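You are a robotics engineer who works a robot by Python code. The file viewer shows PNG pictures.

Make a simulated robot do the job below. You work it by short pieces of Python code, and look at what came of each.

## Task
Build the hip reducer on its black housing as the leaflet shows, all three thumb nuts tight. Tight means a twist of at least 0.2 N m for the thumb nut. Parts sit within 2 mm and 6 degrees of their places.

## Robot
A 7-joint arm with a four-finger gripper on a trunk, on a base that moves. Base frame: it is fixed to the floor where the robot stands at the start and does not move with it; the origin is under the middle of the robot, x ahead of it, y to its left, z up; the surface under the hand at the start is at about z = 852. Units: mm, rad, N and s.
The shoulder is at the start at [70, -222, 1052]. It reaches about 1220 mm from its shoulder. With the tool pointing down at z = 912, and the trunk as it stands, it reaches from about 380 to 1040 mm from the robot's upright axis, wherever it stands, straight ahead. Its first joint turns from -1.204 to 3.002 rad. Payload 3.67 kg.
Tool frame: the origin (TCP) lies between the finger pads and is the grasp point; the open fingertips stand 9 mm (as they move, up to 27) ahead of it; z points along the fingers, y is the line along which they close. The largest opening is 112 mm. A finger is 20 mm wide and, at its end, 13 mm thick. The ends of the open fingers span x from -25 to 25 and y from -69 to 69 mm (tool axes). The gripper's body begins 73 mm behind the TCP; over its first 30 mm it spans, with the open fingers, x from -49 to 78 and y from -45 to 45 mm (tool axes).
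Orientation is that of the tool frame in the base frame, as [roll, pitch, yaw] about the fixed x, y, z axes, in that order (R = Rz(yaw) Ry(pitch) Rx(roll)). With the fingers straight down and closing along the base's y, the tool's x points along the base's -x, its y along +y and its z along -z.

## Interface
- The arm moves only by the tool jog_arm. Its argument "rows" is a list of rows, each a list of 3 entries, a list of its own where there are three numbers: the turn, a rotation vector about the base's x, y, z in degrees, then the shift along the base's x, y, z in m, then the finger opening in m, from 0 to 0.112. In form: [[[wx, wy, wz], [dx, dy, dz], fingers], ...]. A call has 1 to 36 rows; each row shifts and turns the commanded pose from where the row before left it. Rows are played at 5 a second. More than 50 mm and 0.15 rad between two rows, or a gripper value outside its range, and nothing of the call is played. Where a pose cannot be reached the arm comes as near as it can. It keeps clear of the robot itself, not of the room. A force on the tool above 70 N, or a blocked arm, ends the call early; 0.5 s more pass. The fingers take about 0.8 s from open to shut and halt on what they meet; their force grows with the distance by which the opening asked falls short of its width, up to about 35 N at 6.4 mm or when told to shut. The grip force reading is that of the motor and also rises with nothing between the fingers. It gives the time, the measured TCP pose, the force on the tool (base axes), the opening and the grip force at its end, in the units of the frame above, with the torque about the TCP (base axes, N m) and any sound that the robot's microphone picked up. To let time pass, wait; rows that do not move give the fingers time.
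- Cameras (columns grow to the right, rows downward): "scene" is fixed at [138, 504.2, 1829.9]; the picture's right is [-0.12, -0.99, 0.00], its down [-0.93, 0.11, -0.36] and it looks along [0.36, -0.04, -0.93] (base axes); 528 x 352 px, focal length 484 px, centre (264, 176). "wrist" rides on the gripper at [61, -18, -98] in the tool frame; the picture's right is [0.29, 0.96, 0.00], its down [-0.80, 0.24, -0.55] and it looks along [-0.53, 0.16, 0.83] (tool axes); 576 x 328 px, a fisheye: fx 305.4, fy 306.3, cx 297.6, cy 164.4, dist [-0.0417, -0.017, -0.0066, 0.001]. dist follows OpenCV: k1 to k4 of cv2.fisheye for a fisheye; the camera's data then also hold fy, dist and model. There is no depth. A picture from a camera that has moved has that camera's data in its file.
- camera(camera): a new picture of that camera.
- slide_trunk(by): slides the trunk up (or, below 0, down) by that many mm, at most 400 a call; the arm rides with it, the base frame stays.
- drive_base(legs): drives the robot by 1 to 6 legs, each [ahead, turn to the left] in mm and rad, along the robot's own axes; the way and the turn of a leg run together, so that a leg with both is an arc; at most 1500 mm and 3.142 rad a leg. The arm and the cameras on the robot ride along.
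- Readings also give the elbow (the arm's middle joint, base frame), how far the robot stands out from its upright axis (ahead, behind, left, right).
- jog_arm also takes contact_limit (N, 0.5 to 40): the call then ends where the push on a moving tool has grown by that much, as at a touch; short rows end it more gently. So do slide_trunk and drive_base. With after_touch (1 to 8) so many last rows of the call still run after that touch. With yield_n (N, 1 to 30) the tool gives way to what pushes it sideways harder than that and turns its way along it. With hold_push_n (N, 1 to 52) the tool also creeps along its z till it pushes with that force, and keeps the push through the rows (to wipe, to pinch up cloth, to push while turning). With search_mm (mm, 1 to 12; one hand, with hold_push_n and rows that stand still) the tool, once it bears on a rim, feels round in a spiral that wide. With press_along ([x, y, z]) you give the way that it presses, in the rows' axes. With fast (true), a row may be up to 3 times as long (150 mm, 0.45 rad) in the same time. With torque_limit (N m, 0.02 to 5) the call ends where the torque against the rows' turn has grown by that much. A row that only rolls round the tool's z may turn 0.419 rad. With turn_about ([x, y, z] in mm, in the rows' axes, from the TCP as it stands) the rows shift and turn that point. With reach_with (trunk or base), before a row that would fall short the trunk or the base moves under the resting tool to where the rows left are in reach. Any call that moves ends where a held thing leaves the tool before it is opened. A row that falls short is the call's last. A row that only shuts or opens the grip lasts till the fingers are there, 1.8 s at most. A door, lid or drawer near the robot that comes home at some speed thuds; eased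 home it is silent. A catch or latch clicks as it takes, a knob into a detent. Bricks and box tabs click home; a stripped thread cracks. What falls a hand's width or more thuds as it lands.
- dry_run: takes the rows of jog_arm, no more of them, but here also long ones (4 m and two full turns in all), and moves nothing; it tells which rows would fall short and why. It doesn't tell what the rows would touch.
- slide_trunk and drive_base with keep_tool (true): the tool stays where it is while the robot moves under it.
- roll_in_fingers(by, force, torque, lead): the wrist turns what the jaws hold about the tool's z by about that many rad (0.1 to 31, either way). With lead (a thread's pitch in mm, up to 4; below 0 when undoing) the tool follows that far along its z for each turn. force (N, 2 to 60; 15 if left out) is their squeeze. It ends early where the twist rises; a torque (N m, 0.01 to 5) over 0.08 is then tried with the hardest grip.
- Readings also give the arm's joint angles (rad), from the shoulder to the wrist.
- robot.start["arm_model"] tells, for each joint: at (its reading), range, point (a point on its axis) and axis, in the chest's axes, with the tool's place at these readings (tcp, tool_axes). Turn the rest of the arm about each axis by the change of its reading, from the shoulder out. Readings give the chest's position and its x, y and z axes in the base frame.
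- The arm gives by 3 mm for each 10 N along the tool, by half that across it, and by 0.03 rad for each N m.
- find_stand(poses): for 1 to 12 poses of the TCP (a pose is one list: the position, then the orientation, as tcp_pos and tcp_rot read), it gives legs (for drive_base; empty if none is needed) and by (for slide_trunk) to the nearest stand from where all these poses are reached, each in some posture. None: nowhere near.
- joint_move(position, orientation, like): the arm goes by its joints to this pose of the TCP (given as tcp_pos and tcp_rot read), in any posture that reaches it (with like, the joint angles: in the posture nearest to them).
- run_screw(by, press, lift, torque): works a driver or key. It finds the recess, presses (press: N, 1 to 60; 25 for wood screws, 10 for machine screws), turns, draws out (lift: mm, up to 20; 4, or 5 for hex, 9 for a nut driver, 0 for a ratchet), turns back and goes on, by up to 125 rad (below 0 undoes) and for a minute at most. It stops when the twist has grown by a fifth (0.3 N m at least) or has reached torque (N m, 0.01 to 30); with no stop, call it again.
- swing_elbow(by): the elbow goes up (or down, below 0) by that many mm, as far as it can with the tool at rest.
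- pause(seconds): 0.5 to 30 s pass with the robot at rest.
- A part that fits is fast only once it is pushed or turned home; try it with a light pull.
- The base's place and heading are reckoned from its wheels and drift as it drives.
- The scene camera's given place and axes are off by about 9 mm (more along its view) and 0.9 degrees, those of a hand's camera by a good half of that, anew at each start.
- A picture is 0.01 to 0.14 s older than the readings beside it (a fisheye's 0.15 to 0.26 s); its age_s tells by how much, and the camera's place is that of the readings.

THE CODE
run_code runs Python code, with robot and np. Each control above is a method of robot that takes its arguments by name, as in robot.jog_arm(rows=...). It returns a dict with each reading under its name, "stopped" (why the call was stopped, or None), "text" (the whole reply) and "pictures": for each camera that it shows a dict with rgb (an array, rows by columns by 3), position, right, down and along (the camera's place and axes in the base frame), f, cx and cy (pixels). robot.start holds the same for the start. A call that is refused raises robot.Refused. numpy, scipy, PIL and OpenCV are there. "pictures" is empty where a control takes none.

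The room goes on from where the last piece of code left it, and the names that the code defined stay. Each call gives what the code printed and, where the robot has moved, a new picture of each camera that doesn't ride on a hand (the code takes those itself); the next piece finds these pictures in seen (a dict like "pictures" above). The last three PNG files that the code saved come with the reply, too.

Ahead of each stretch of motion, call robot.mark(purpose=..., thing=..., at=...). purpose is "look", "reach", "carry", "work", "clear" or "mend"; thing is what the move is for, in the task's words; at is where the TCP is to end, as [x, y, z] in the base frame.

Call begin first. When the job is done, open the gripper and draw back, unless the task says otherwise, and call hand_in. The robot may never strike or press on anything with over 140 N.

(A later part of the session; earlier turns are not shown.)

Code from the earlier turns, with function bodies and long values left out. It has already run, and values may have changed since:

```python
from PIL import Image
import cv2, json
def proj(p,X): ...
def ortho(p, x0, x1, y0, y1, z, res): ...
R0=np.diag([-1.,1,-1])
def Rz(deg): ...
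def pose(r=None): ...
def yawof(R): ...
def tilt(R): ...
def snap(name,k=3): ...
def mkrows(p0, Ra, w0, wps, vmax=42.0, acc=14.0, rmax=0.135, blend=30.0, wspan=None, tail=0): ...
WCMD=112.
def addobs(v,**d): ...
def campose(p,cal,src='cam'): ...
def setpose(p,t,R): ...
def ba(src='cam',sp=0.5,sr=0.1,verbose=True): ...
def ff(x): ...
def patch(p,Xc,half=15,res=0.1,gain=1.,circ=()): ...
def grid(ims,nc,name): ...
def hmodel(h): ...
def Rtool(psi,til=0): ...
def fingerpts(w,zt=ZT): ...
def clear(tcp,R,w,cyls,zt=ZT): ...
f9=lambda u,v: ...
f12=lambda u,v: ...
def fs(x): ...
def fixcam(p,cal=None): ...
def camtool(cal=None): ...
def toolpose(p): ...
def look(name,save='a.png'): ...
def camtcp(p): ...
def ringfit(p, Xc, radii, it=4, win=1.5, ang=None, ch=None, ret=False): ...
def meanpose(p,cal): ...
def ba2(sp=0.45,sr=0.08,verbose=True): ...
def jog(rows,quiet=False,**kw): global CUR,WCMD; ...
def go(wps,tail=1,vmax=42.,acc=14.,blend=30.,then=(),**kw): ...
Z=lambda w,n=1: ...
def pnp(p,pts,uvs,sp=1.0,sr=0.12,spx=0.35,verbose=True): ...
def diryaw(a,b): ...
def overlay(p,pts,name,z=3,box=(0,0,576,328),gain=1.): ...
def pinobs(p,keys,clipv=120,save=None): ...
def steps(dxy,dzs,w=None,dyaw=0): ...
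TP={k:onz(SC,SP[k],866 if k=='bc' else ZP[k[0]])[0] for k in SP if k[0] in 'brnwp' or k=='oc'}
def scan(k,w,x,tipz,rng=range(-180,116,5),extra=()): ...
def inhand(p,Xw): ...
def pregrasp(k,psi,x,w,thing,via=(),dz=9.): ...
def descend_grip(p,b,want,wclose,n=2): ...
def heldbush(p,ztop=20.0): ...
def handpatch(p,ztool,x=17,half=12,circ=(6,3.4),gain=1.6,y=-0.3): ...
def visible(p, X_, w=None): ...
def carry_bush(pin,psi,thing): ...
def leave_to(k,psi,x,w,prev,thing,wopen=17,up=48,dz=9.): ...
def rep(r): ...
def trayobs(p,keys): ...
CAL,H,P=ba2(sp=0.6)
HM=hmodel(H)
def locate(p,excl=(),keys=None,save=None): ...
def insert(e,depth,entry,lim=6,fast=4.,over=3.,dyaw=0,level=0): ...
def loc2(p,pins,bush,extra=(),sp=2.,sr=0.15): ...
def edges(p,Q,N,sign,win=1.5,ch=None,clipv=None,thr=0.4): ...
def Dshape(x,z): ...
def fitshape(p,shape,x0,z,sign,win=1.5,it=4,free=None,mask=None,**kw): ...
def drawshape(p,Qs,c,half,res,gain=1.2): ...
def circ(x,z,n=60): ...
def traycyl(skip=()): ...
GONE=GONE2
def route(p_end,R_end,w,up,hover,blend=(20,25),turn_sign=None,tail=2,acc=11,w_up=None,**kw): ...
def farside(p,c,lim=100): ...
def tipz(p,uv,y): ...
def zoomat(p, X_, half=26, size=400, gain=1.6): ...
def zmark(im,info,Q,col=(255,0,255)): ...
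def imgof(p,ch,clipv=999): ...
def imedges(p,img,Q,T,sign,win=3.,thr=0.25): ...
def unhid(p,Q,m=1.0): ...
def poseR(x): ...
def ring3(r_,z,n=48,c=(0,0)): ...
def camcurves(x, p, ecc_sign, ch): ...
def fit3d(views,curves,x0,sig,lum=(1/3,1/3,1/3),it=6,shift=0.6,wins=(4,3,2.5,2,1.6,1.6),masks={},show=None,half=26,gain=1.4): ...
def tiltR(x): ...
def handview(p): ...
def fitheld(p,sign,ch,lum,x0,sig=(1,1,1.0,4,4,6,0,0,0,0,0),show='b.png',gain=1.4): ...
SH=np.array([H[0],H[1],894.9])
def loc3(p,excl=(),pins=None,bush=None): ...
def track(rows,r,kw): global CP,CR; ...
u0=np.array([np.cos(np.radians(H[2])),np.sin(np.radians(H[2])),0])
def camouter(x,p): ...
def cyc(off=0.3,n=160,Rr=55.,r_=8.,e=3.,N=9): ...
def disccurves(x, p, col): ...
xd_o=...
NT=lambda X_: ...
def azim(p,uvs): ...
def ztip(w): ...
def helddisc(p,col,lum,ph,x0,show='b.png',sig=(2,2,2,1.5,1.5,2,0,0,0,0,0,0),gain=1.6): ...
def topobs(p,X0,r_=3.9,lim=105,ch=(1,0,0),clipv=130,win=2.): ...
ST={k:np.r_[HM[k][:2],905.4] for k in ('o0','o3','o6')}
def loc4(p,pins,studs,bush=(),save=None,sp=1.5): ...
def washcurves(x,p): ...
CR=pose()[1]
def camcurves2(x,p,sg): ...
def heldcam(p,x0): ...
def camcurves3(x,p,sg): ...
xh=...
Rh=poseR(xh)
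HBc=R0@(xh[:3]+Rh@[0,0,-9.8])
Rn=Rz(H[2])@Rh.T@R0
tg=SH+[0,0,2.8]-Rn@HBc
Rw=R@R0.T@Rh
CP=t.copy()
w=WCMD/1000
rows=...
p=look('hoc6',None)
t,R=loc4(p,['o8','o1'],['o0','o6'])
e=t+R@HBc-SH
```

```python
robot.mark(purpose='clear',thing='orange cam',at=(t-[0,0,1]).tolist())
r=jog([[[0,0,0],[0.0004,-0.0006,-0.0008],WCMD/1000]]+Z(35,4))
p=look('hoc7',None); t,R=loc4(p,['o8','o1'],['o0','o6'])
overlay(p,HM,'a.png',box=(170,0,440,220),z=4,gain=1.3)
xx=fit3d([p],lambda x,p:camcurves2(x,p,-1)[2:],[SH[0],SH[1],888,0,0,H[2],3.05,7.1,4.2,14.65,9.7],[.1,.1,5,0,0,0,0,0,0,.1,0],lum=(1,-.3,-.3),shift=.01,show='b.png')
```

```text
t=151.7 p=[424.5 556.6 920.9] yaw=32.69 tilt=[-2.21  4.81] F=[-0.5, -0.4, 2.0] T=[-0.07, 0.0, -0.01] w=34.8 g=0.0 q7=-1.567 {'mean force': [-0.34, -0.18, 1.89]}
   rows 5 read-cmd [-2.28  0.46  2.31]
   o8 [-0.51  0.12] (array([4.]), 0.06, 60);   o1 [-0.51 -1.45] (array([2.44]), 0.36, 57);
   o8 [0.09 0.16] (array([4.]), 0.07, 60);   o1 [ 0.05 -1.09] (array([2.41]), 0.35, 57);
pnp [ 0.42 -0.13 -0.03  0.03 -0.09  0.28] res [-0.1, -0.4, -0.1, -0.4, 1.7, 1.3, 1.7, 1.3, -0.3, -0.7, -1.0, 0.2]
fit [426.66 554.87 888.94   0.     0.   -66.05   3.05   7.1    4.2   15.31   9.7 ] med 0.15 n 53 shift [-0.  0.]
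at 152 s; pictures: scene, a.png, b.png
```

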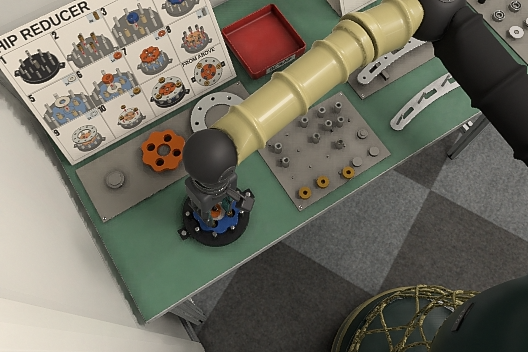

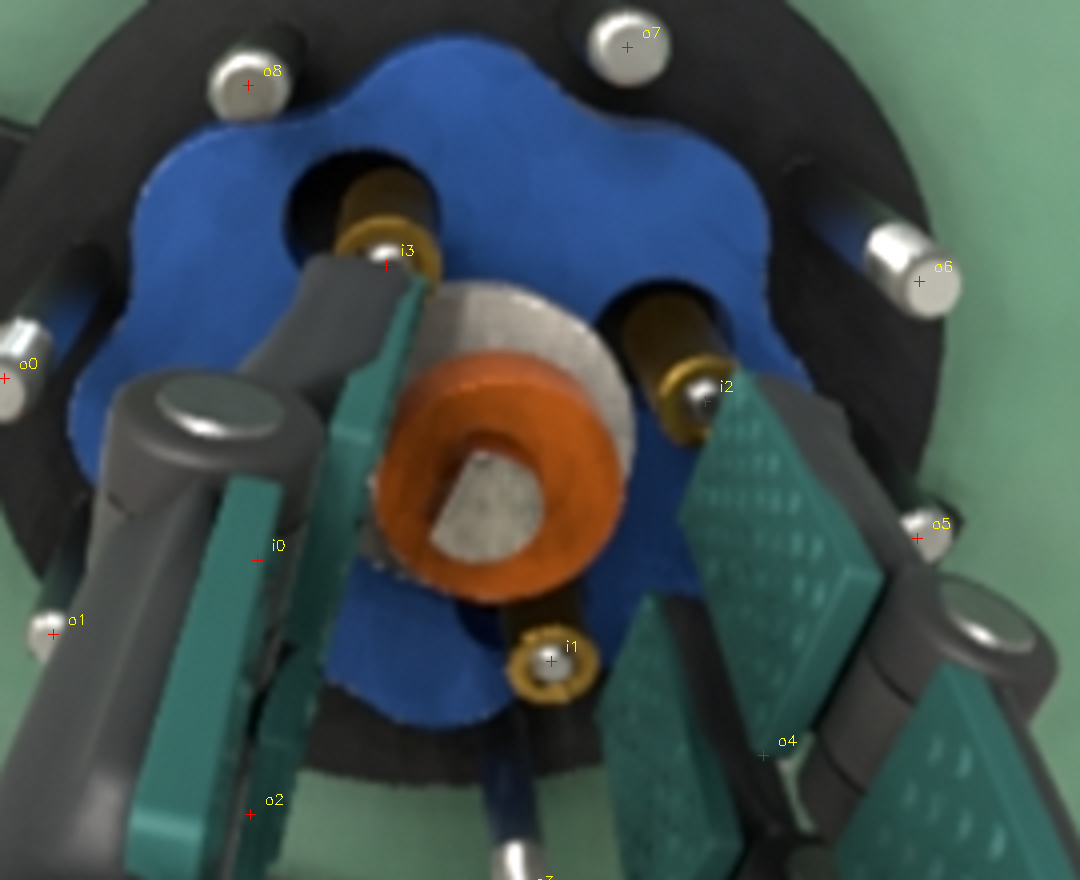

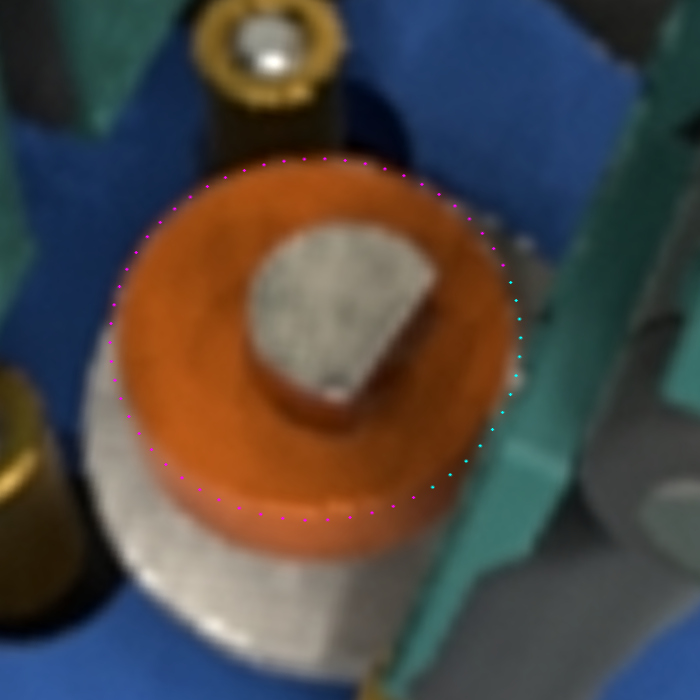

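```python
CP=0.5*(CP+t)-[0,0,0.5]
xd_o[:3]=[579.6,651.3,872.3]
R=Rtool(H[2]); tg=xd_o[:3]+[0,0,12]-R@[12.9,0,ztip(108)]
robot.mark(purpose='reach',thing='orange disc',at=(tg-[0,0,16]).tolist())
r=route(tg,R,108,34,40,blend=(16,22))
p=look('pod')
x2=fit3d([p],lambda x,p:disccurves(x,p,'orange'),np.r_[xd_o[:3],0,0,-21,15.34,9.4,29,.8,9.5,22.5],[3,3,3,.3,.3,3,.3,.3,0,.5,.3,0],lum=(1,0,0),show='b.png',half=58,gain=1.1,shift=.01)
print(inhand(p,x2[:3]),x2[5]-yawof(toolpose(p)[1]))
```

```text
t=156.0 p=[585.9 639.3 893.6] yaw=-65.87 tilt=[-0.25  0.2 ] F=[-0.2, -0.2, 0.2] T=[0.02, 0.04, -0.02] w=108.4 g=0.1 q7=-0.236 {'mean force': [0.13, 0.27, 0.21]}
   rows 20 read-cmd [ 1.06 -0.21 -1.28]
fit [581.78 651.51 870.86   0.44   0.68 -21.12  15.23   9.3   29.     0.4    3.48  22.5 ] med 0.16 n 277 shift [ 0. -0.]
[12.71  1.44 23.58] 44.748032237581455
at 156 s; pictures: scene, a.png, b.png
```

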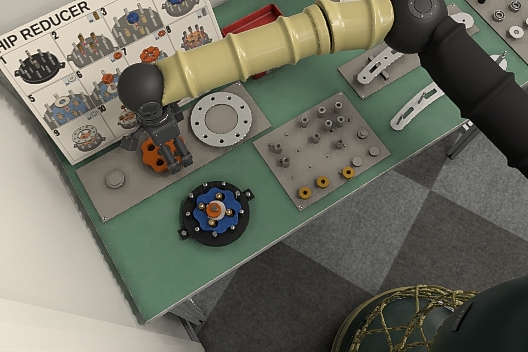

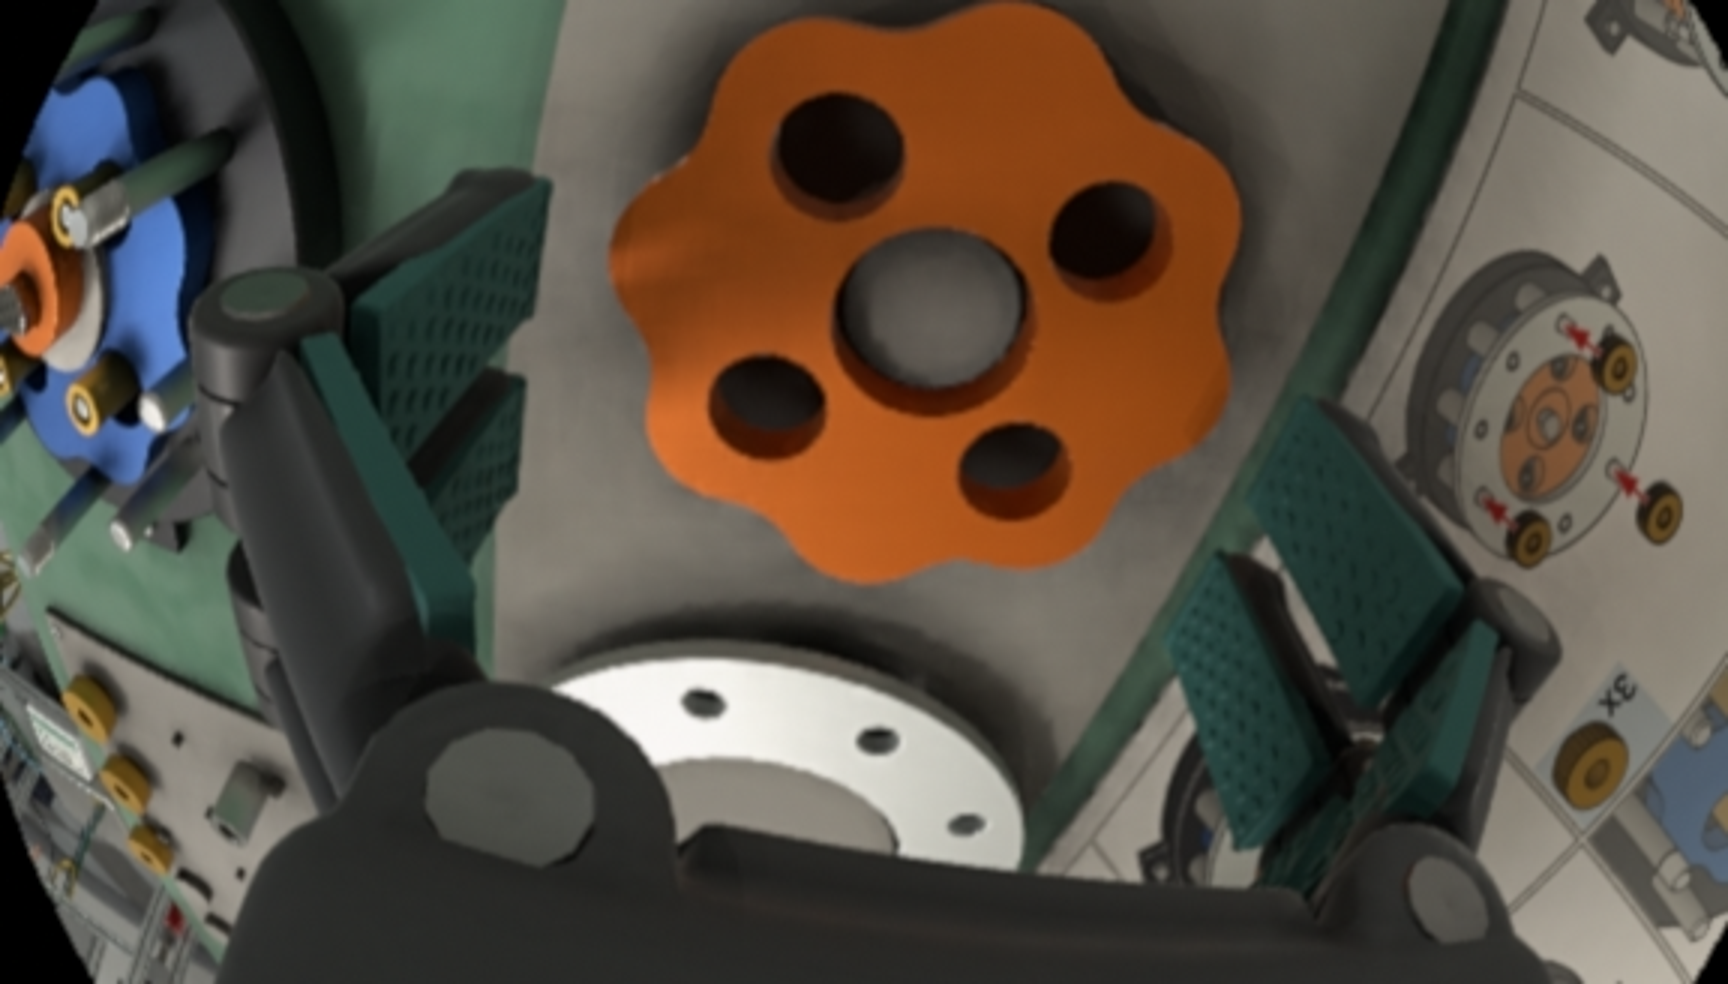

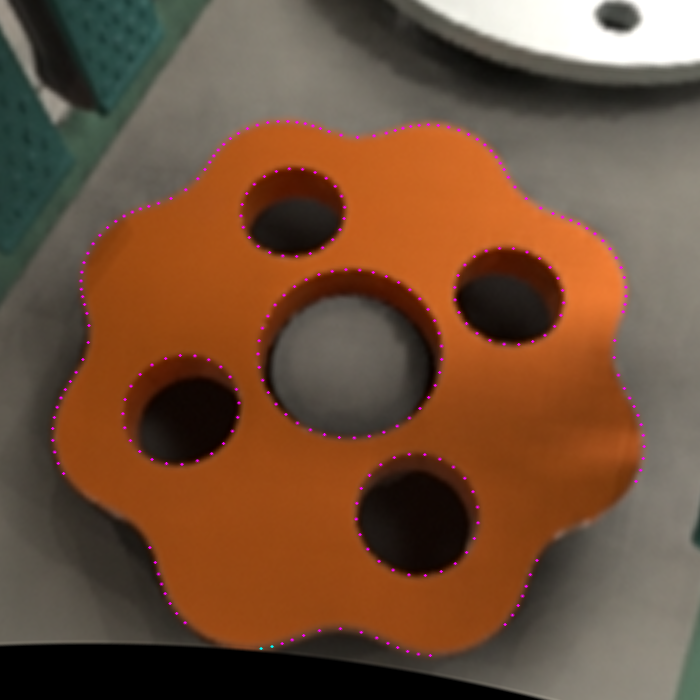

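```python
t,R=toolpose(p); CP=0.5*(CP+t)
d=R@(inhand(p,x2[:3])-[12.8,0,4.6])
r=go([(CP+d*[1,1,.4],CR,None),(CP+d,Rz(-0.2)@CR,None)],acc=5,blend=4,tail=1,then=Z(92,2))
p=look('god')
def helddisc(p,col,lum,ph,x0,show='b.png',sig=(2,2,2,1.5,1.5,2,0,0,0,0,0,0),gain=1.6,shape=(15.34,9.4,29,.8,9.5),wins=(3,2,1.6)):
    cv=lambda x,p:[c for i,c in enumerate(disccurves(x,p,'lum' if col=='orange' else col)) if i!=1]
    x=fit3d([handview(p)],cv,np.r_[x0,shape,ph],sig,lum=lum,show=show,half=58,gain=gain,shift=.01,wins=wins)
    print('  top centre in tool',R0@x[:3]); return x
xh=helddisc(p,'orange',(1,-.3,-.3),22.5,[-12.8,0,-4.6,0,0,45],sig=(2,2,2,1.5,1.5,2,.2,.2,0,.3,0,0),gain=1.1)
```

```text
t=158.1 p=[587.4 640.3 875.7] yaw=-66.21 tilt=[0.17 0.14] F=[-0.2, 0.0, 0.7] T=[0.0, 0.06, 0.03] w=99.0 g=34.1 q7=-0.227 {'mean force': [-0.12, -0.06, 0.83]}
   rows 7 read-cmd [0.76 0.38 0.14]
fit [-13.1   -0.01  -4.38   0.47  -0.07  45.21  15.23   9.33  29.     0.43   9.5   22.5 ] med 0.08 n 259 shift [0. 0.]
  top centre in tool [13.1  -0.01  4.38]
at 158 s; pictures: scene, a.png, b.png
```

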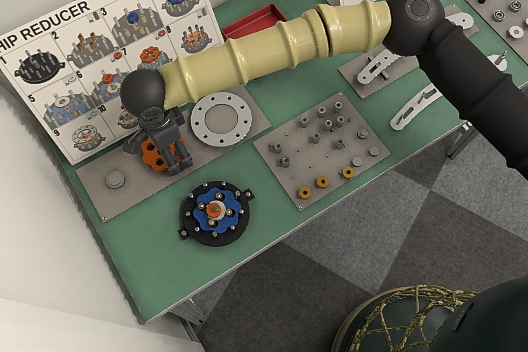

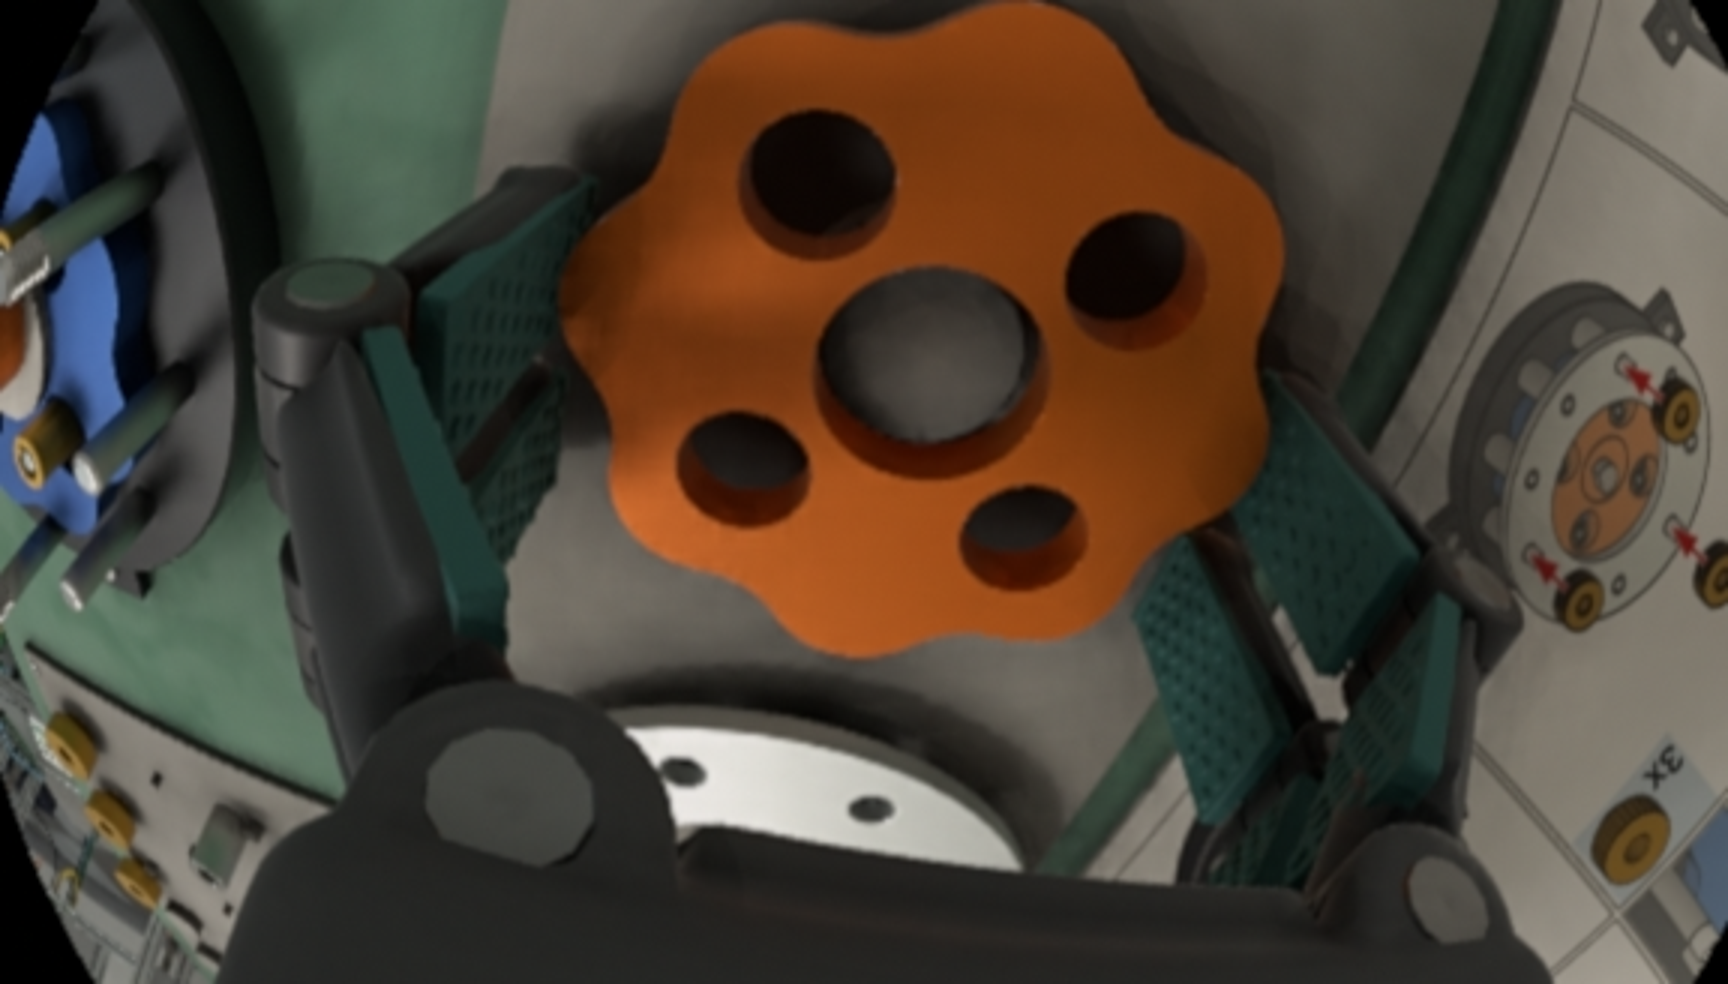

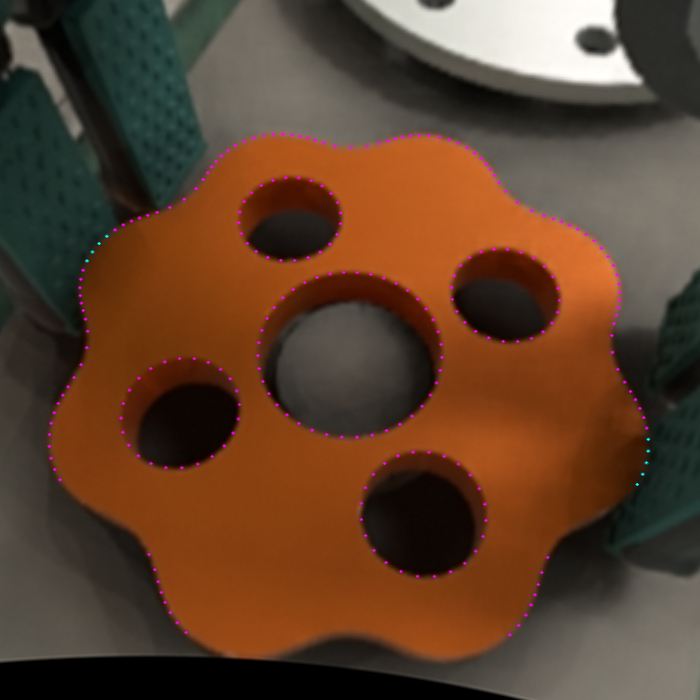

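```python
HD=np.array([13.1,0,14.3]); DO=np.r_[SH[:2],0]-3*u0
R=Rtool(H[2]-0.2); tg=DO+[0,0,900]-R@HD
robot.mark(purpose='carry',thing='orange disc',at=(tg-[0,0,21.6]).tolist())
r=go([(CP+[0,0,68],CR,None),(tg+[0,0,30],R,None),(tg,R,None)],acc=10,blend=[35,14],tail=2)
p=look('hod',None)
xh=helddisc(p,'orange',(1,-.3,-.3),22.5,xh[:6],shape=(15.23,9.33,29,.43,9.5),gain=1.1,show=None)
overlay(p,HM,'a.png')
```

```text
t=160.8 p=[430.9 548.  914.3] yaw=-66.21 tilt=[ 0.15 -0.12] F=[-0.2, -0.4, -0.8] T=[-0.02, -0.01, 0.0] w=99.0 g=34.2 q7=0.143 {'mean force': [0.28, -0.17, -1.39]}
   rows 13 read-cmd [0.19 2.35 0.  ]
fit [-13.16  -0.    -4.47   0.45  -0.08  45.21  15.23   9.33  29.     0.43   9.5   22.5 ] med 0.08 n 256 shift [ 0. -0.]
  top centre in tool [13.16 -0.    4.47]
at 161 s; pictures: scene, a.png
```

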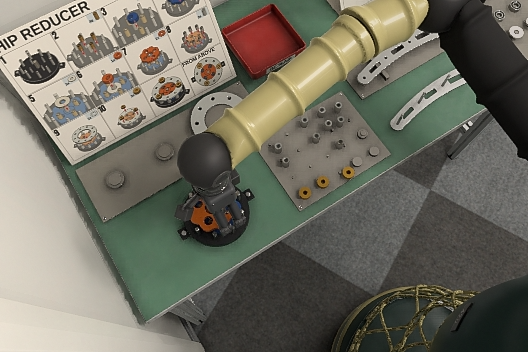

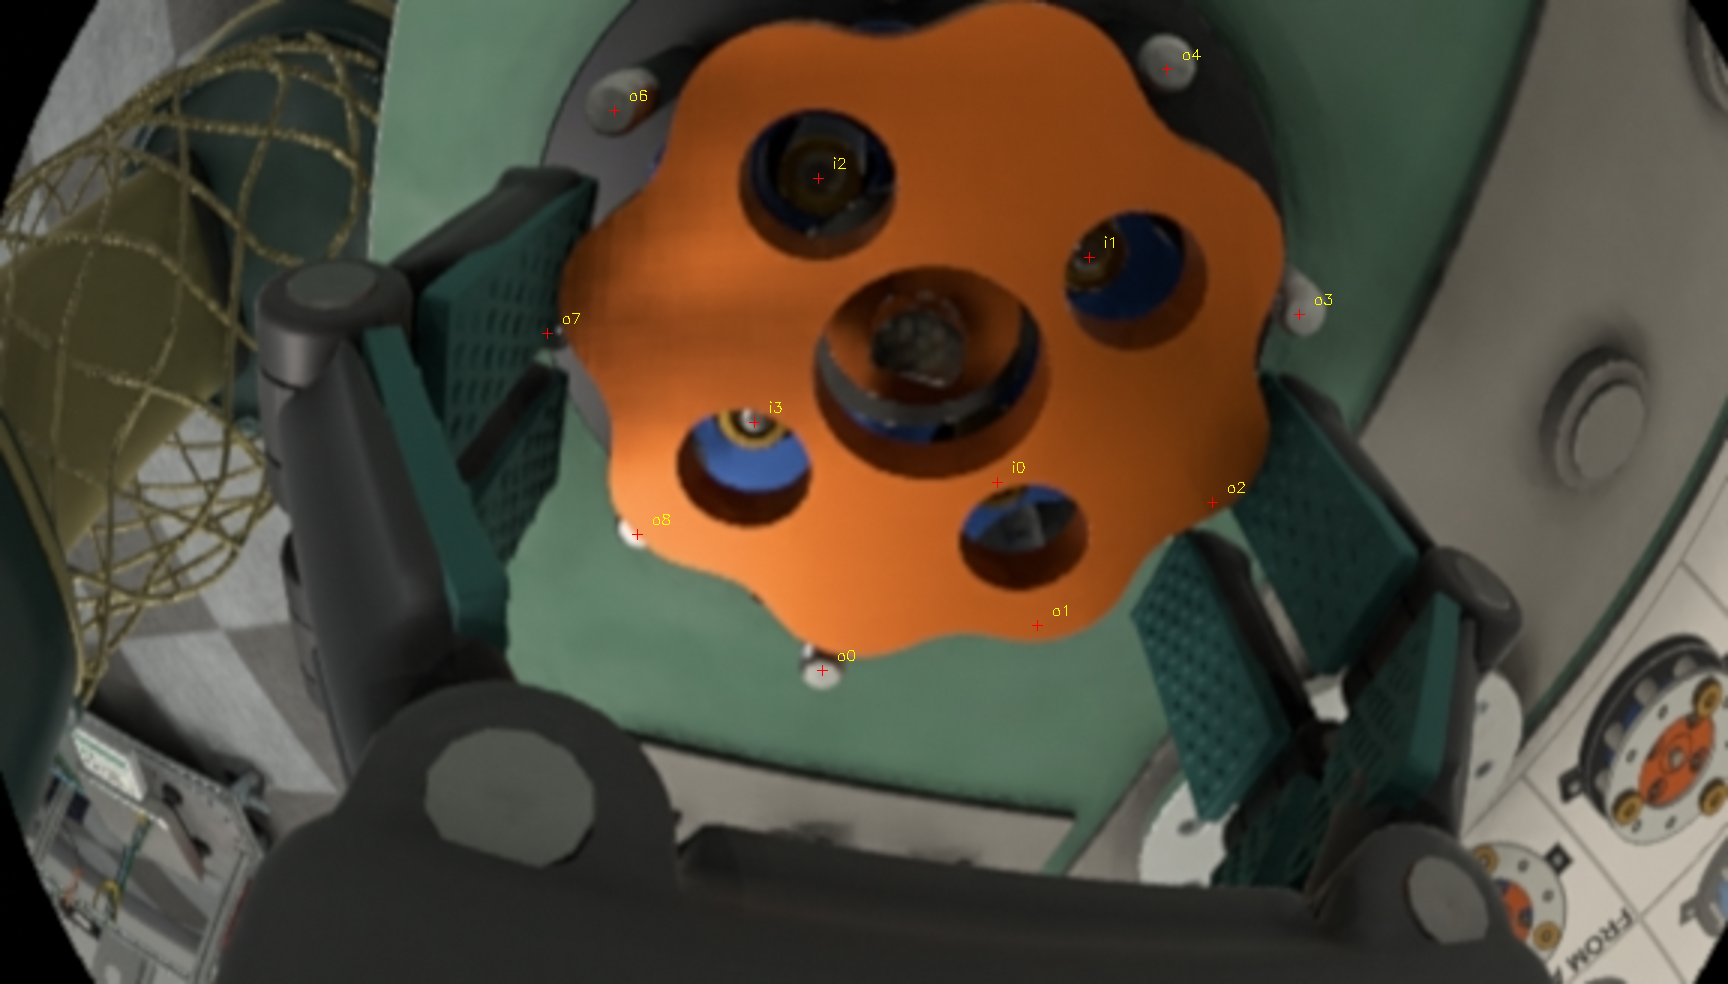

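```python
def greyimg(p):
    q=dict(p); m=p['rgb'].min(2); q['rgb']=np.stack([m,m,m],2); return q
def loc4(p,pins,studs,bush=(),save=None,sp=1.5,extra=()):
    fixcam(p)
    for it in range(2):
        g=greyimg(p)
        ex=[(ST[k],topobs(g,ST[k])[0]) for k in studs]+list(extra)
        import io,contextlib
        with contextlib.redirect_stdout(io.StringIO()): oo=pinobs(g,pins)
        pts=[HM[k] for k in oo for i in range(2)]+[a for a,b_ in ex]; uv=[oo[k] for k in oo for i in range(2)]+[b_ for a,b_ in ex]
        for k in bush:
            X0=np.r_[HM[k][:2],888.3]; res=ringfit(p,X0,[(5.9,-1)],ch=[1,0,-1],win=2.2); pts.append(X0); uv.append(proj(p,res[0])[0])
        fixcam(p); pnp(p,pts,uv,sp=sp,sr=.12,verbose=it==1)
    if save: grid([patch(p,X_,9,.06,1.3,(4,)) for X_ in [HM[k] for k in pins]+[ST[k] for k in studs]],len(pins)+len(studs),save)
    return toolpose(p)
t,R=loc4(p,['o4'],['o0','o3','o6'],save='b.png')
e=t+R@HD-DO; print('e',e,'in tool',R.T@np.r_[e[:2],0],t,CP,yawof(R),tilt(R))
print('pins in tool',inhand(p,HM['o2']),inhand(p,HM['o7']))
im,info=zoomat(p,SH,24,700,2.5); zmark(im,info,Dshape([SH[0],SH[1],H[2],7,4],894.9)[0],(0,255,0)); zmark(im,info,circ([DO[0],DO[1],14.7],888.3)[0],(0,255,0)); Image.fromarray(im).save('a.png')
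```

```text
pnp [ 0.43 -1.02  1.13  0.12  0.06  0.05] res [0.2, 0.1, 0.2, 0.1, -0.1, -1.7, 0.2, -0.2, -0.5, 0.6]
e [ -0.17   0.72 900.87] in tool [ 0.73  0.13 -0.  ] [430.54 546.38 915.17] [430.73 546.   914.3 ] -66.20149176797251 [-0.01 -0.  ]
pins in tool [-0.03 54.01 19.43] [ -0.31 -54.21  19.44]
at 161 s; pictures: b.png, a.png
```

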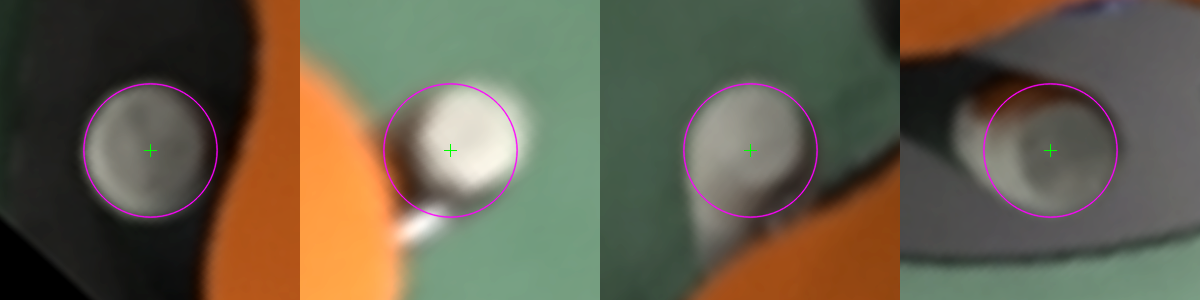

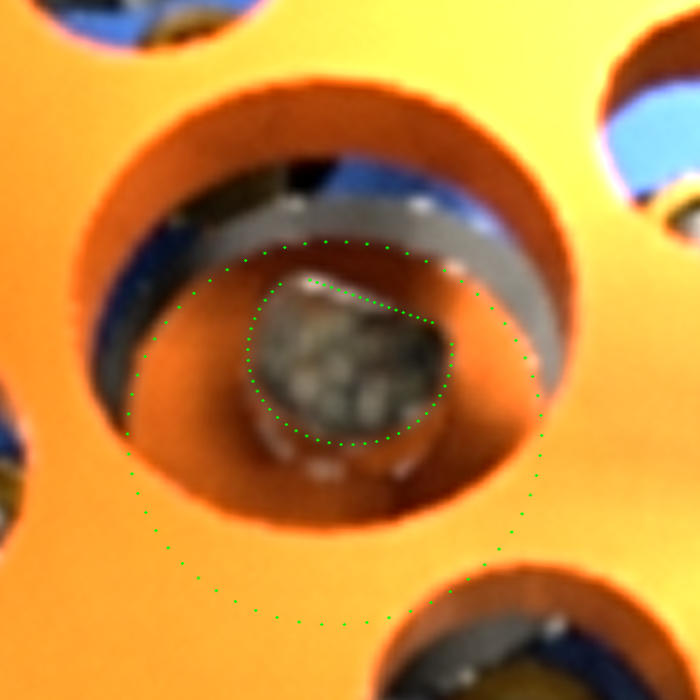

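```python
CP=t.copy()
r=jog(steps(-e[:2]*0.75,[1.5,2,2.5,2.5,2,1.5,1.2,1.2,1.5,2,2,1.5,1.5,1,1])+Z(WCMD,2),contact_limit=7)
p=look('hod2',None); t,R=loc4(p,['o4'],['o0','o3','o6']); e=t+R@HD-DO; print('e',e,'in tool',R.T@np.r_[e[:2],0],t,CP,yawof(R),tilt(R))
overlay(p,HM,'a.png')
im,info=zoomat(p,DO+[0,0,890],24,700,2.0); zmark(im,info,circ([DO[0],DO[1],14.7],888.3)[0],(0,255,0)); Image.fromarray(im).save('b.png')
```

```text
t=164.4 p=[430.8 545.6 893.9] yaw=-66.21 tilt=[ 0.04 -0.04] F=[-1.1, 0.5, 1.2] T=[0.03, 0.08, 0.01] w=99.0 g=34.6 q7=0.147 {'stopped': 'stopped in row 15: the force on the tool changed by as much as was asked'}
   rows 17 read-cmd [ 0.13 -0.24  3.63]
pnp [ 0.11 -0.07 -0.7   0.19  0.1   0.07] res [0.1, 0.1, 0.1, 0.1, 0.2, -1.2, -0.0, -0.0, -0.6, 0.1]
e [  0.11  -0.28 878.54] in tool [-0.3  -0.01 -0.  ] [430.88 545.37 892.82] [430.74 545.72 893.9 ] -66.14969136982407 [-0.14  0.04]
at 164 s; pictures: scene, a.png, b.png
```

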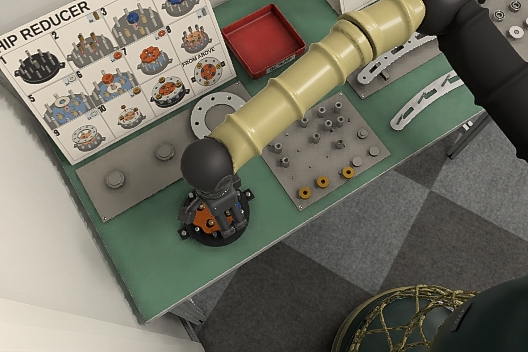

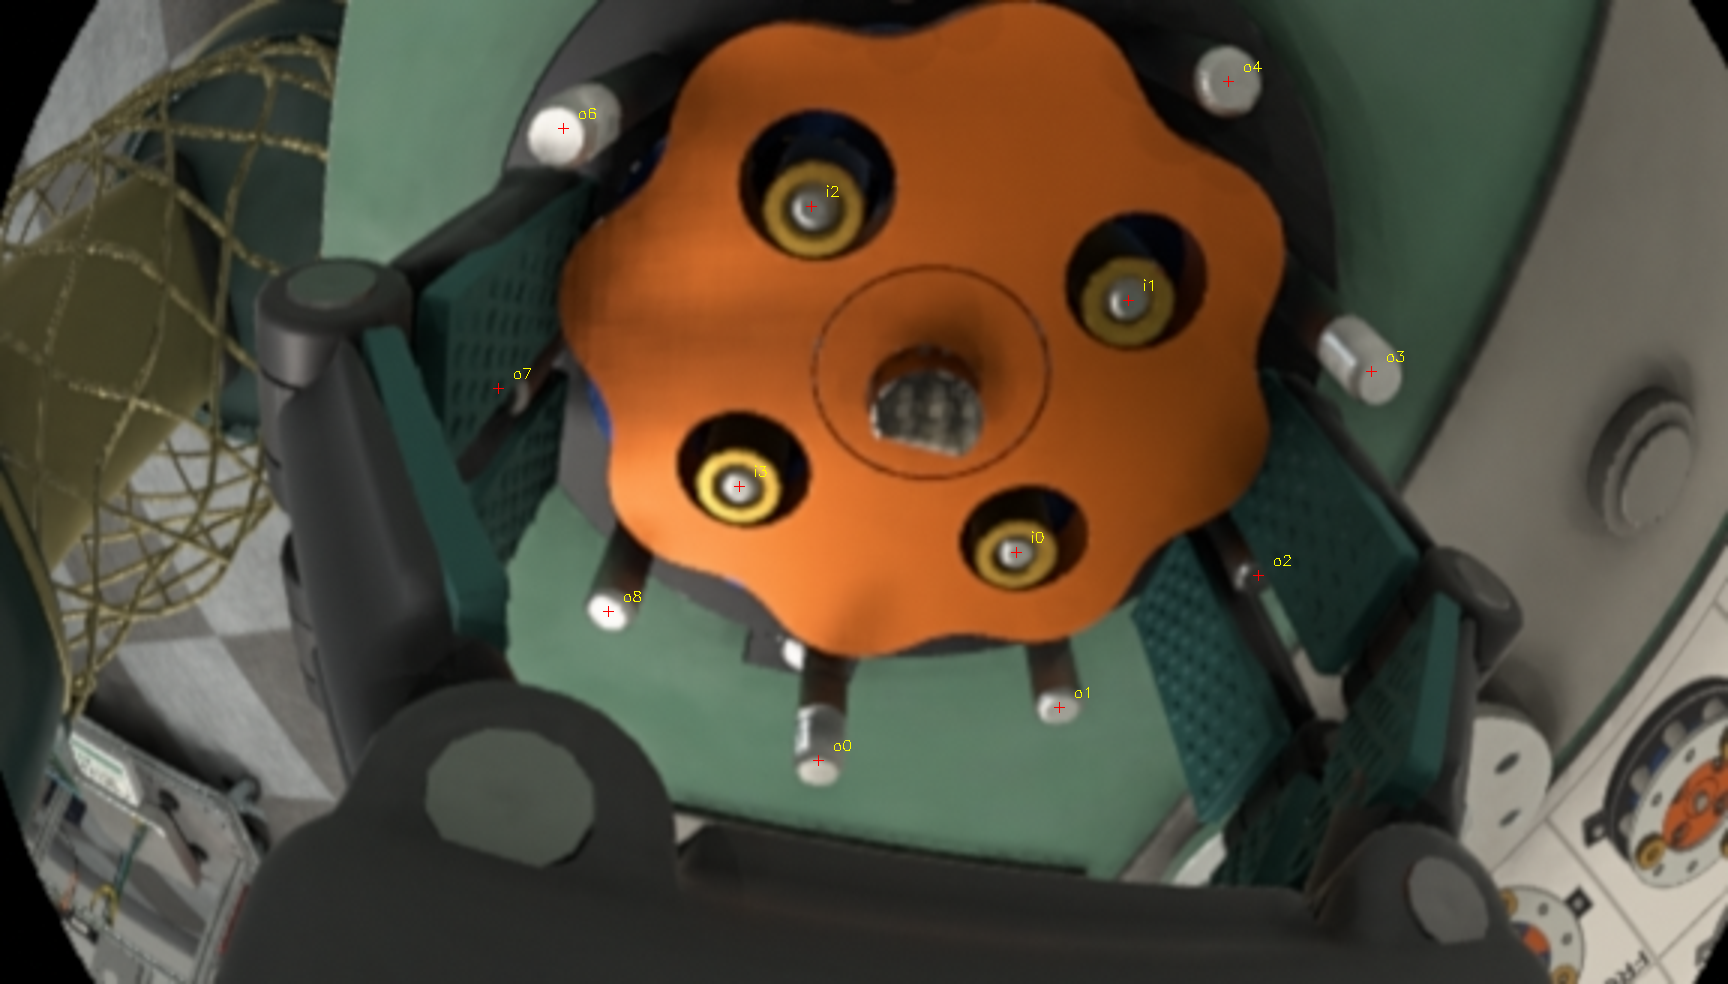

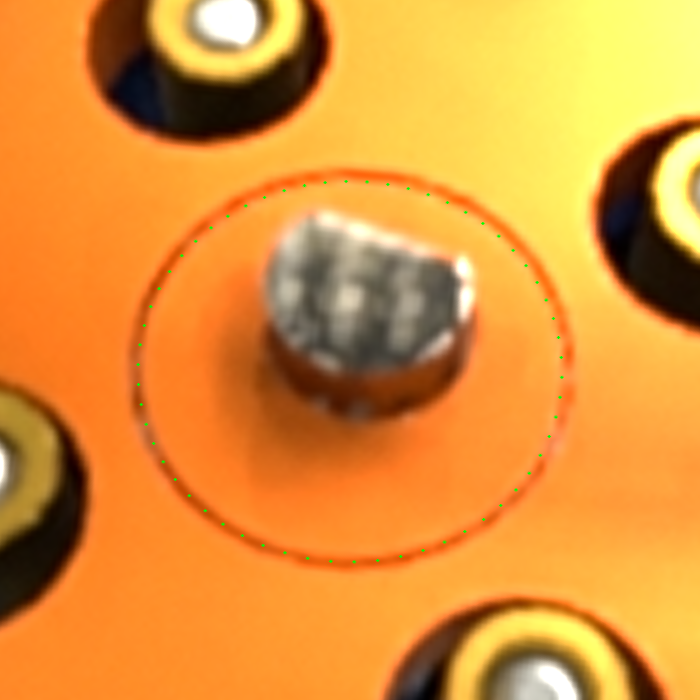

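```python
ZT=27.0
for k in ('r0','r1','r2','r4','r5','r6','r7','r8'): TP[k]=np.r_[P[k][:2],879.8]
TP['r3']=np.array([560.7,318.7,879.8]); P['r3']=TP['r3'].copy()
FP=fingerpts(22,ZT)
def clr(tcp,R,cyls,FP=FP):
    Q=FP@R.T+tcp; best=99
    for k,(c,r_) in cyls.items():
        if np.hypot(*(c[:2]-tcp[:2]))>70: continue
        dr=np.hypot(Q[:,0]-c[0],Q[:,1]-c[1])-r_; dz=Q[:,2]-c[2]
        best=min(best,np.where((dr>0)&(dz>0),np.hypot(dr,dz),np.maximum(dr,dz)).min())
    return best
def pickok(k,psi,gone):
    R=Rtool(psi); tcp=np.r_[TP[k][:2],872.8]-R@[17,0,ZT]; cy={a:b_ for a,b_ in traycyl(gone+[k]).items() if a[0] in 'rn'}
    for a,(c,r_) in cy.items():
        q=R.T@(c-tcp)
        if a[0]=='r' and abs(q[0])<25+8+3 and abs(q[1])<12: return -5
    return clr(tcp,R,cy)
def placeok(j,psi):
    R=Rtool(psi); tcp=np.r_[HM['o%d'%j][:2],889.6]-R@[17,0,ZT]
    cy={'o%d'%i:(np.r_[HM['o%d'%i][:2],907 if i%3==0 else 897],4) for i in range(9) if i!=j}; cy.update({'R%d'%i:(np.r_[HM['o%d'%i][:2],890.5],8) for i in range(9) if i!=j}); cy['sh']=(SH,7)
    for a,(c,r_) in cy.items():
        q=R.T@(c-tcp)
        if abs(q[0])<25+r_+2 and abs(q[1])<12: return -5
    return clr(tcp,R,cy)
print('place j=0 (pin angle %.0f):'%H[2],[(int(d),round(float(placeok(0,H[2]+d)),1)) for d in range(-180,180,10) if placeok(0,H[2]+d)>2])
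for k in ['r%d'%i for i in range(9)]:
    print(k,[psi for psi in range(-200,111,10) if pickok(k,psi,GONE)>2.5])
```

```text
place j=0 (pin angle -66): [(-180, 3.3), (-40, 3.3), (-30, 5.0), (-20, 5.6), (-10, 5.1), (0, 4.3), (10, 5.1), (20, 5.6), (30, 5.0), (40, 3.3)]
r0 [-200, -190, -180, -170, -160, -150, -140, -130, -120, -110, -100, -90, -80, -70, -60, 90, 100, 110]
r1 [-90, -80, -70, -60, -50, -40, -30, -20, -10, 0, 10, 20, 30, 40, 50, 60, 70, 80, 90, 100, 110]
r2 [-10, 0, 10, 20, 30, 40, 50, 60, 70, 80, 90, 100, 110]
r3 [-200, -190, -180, -170, -160, -120, -110, 80, 90, 100, 110]
r4 [-20, -10, 0, 10, 20, 30, 40, 50, 60]
r5 []
r6 [-200, -190, -180, -170, -160, -150, -140, -130, -120, -110, -100, -90, -80, -70, -60, 70, 110]
r7 [-130, -120, -110, -100, -90, -80]
r8 [-110, -100, -90, -80, -70, -60, -50, -40, -30, -20, -10, 0, 10, 20, 30]
at 164 s; pictures: none, as the robot has not moved
```

```python
import io,contextlib
def quiet(f,*a,**k):
    with contextlib.redirect_stdout(io.StringIO()): return f(*a,**k)
def vis2(p,X_,r_):
    Q=ring3(r_,0,8)[0]+X_; u=proj(p,Q)
    return unhid(p,Q,0.5).all() and u[:,1].min()>1.5 and u[:,0].min()>25 and u[:,0].max()<550
PINTOP=lambda j:906.5 if j%3==0 else 896.7
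ROLLED=[]
def roller_seen(p,k,save='b.png'):
    fixcam(p)
    keys=[a for a in ('n0','n1','n2','r0','r1','r2','r3','r4','r5','r6','r7','r8') if a not in GONE and a!=k and vis2(p,P[a],8)]
    if keys:
        o=quiet(trayobs,p,keys); pnp(p,[P[a] for a in o],list(o.values()),sp=1.0)
    # coarse match of a ring template, then edges
    X0=TP[k].copy(); a=ortho(p,X0[0]-14,X0[0]+14,X0[1]-14,X0[1]+14,X0[2],0.2).mean(2).astype(np.float32)
    gy,gx=np.gradient(cv2.GaussianBlur(a,(0,0),1.2)); best=(-1,0,0); A=np.linspace(0,2*np.pi,48,endpoint=False)
    for i in range(-14,15):
        for j in range(-14,15):
            sc=0
            for r_,sg in ((4.5,1),(7.9,-1)):
                yy=np.round(69.5+i+r_/0.2*np.sin(A)).astype(int); xx=np.round(69.5+j+r_/0.2*np.cos(A)).astype(int)
                g=(gy[yy,xx]*np.sin(A)+gx[yy,xx]*np.cos(A)); sc+=np.sqrt(np.abs(g)).mean()+0.5*np.sqrt(np.clip(g*sg,0,None)).mean()
            if sc>best[0]: best=(sc,i,j)
    X0[:2]-=np.array(best[1:])*0.2
    def two(x,z): a_,n_=circ([x[0],x[1],x[2]],z,48); b_,m_=circ([x[0],x[1],x[3]],z,48); return np.vstack([a_,b_]),np.vstack([-n_,m_])
    x,e_,n_=fitshape(p,two,[X0[0],X0[1],4.5,7.9],X0[2],-1,win=0.9,it=2,thr=0.15)
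    b=np.r_[x[:2],X0[2]]; print('  ',k,keys,'coarse',(X0-TP[k])[:2],'fine',(b-TP[k])[:2],x[2:],e_,n_,'in hand',inhand(p,b))
    return b,patch(p,b,16,.08,1.5,(8,4.5))
def to_roller(k,psi,prev,wopen=22,up=42,first=False):
    robot.mark(purpose='clear',thing=prev,at=(CP+[0,0,up-14]).tolist())
    jog(Z(wopen,1),quiet=True)
    R=Rtool(psi); tg=TP[k]+[0,0,8]-R@[17,0,ZT]
    robot.mark(purpose='reach',thing='grey roller',at=(tg-[0,0,15]).tolist())
    route(tg,R,22,up,36,blend=(30 if first else 20,22),acc=9 if first else 11)
    return look('p'+k,None)
CP=t.copy()
p=to_roller('r7',-98,'orange disc',wopen=105,up=66,first=True)
b,im=roller_seen(p,'r7'); overlay(p,{k:v for k,v in TP.items() if k not in GONE},'a.png'); grid([im],1,'b.png')
```

```text
t=168.5 p=[590.3 243.  913.1] yaw=-98.01 tilt=[-0.24 -0.2 ] F=[-0.6, -0.3, 0.1] T=[0.01, -0.02, -0.04] w=21.5 g=0.2 q7=0.447 {'mean force': [0.02, 0.29, -0.14]}
   rows 17 read-cmd [ 0.49  1.41 -1.7 ]
pnp [-0.34 -0.2  -0.08 -0.01  0.08 -0.05] res [-0.4, -0.1, -0.3, 0.2, 0.1, -0.3, 0.4, 0.2]
   r7 ['n2', 'r4', 'r5', 'r6'] coarse [-0.8 -0.4] fine [-0.62 -0.08] [4.53 7.78] 0.25 88 in hand [16.49 -0.56 33.89]
at 169 s; pictures: scene, a.png, b.png
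```

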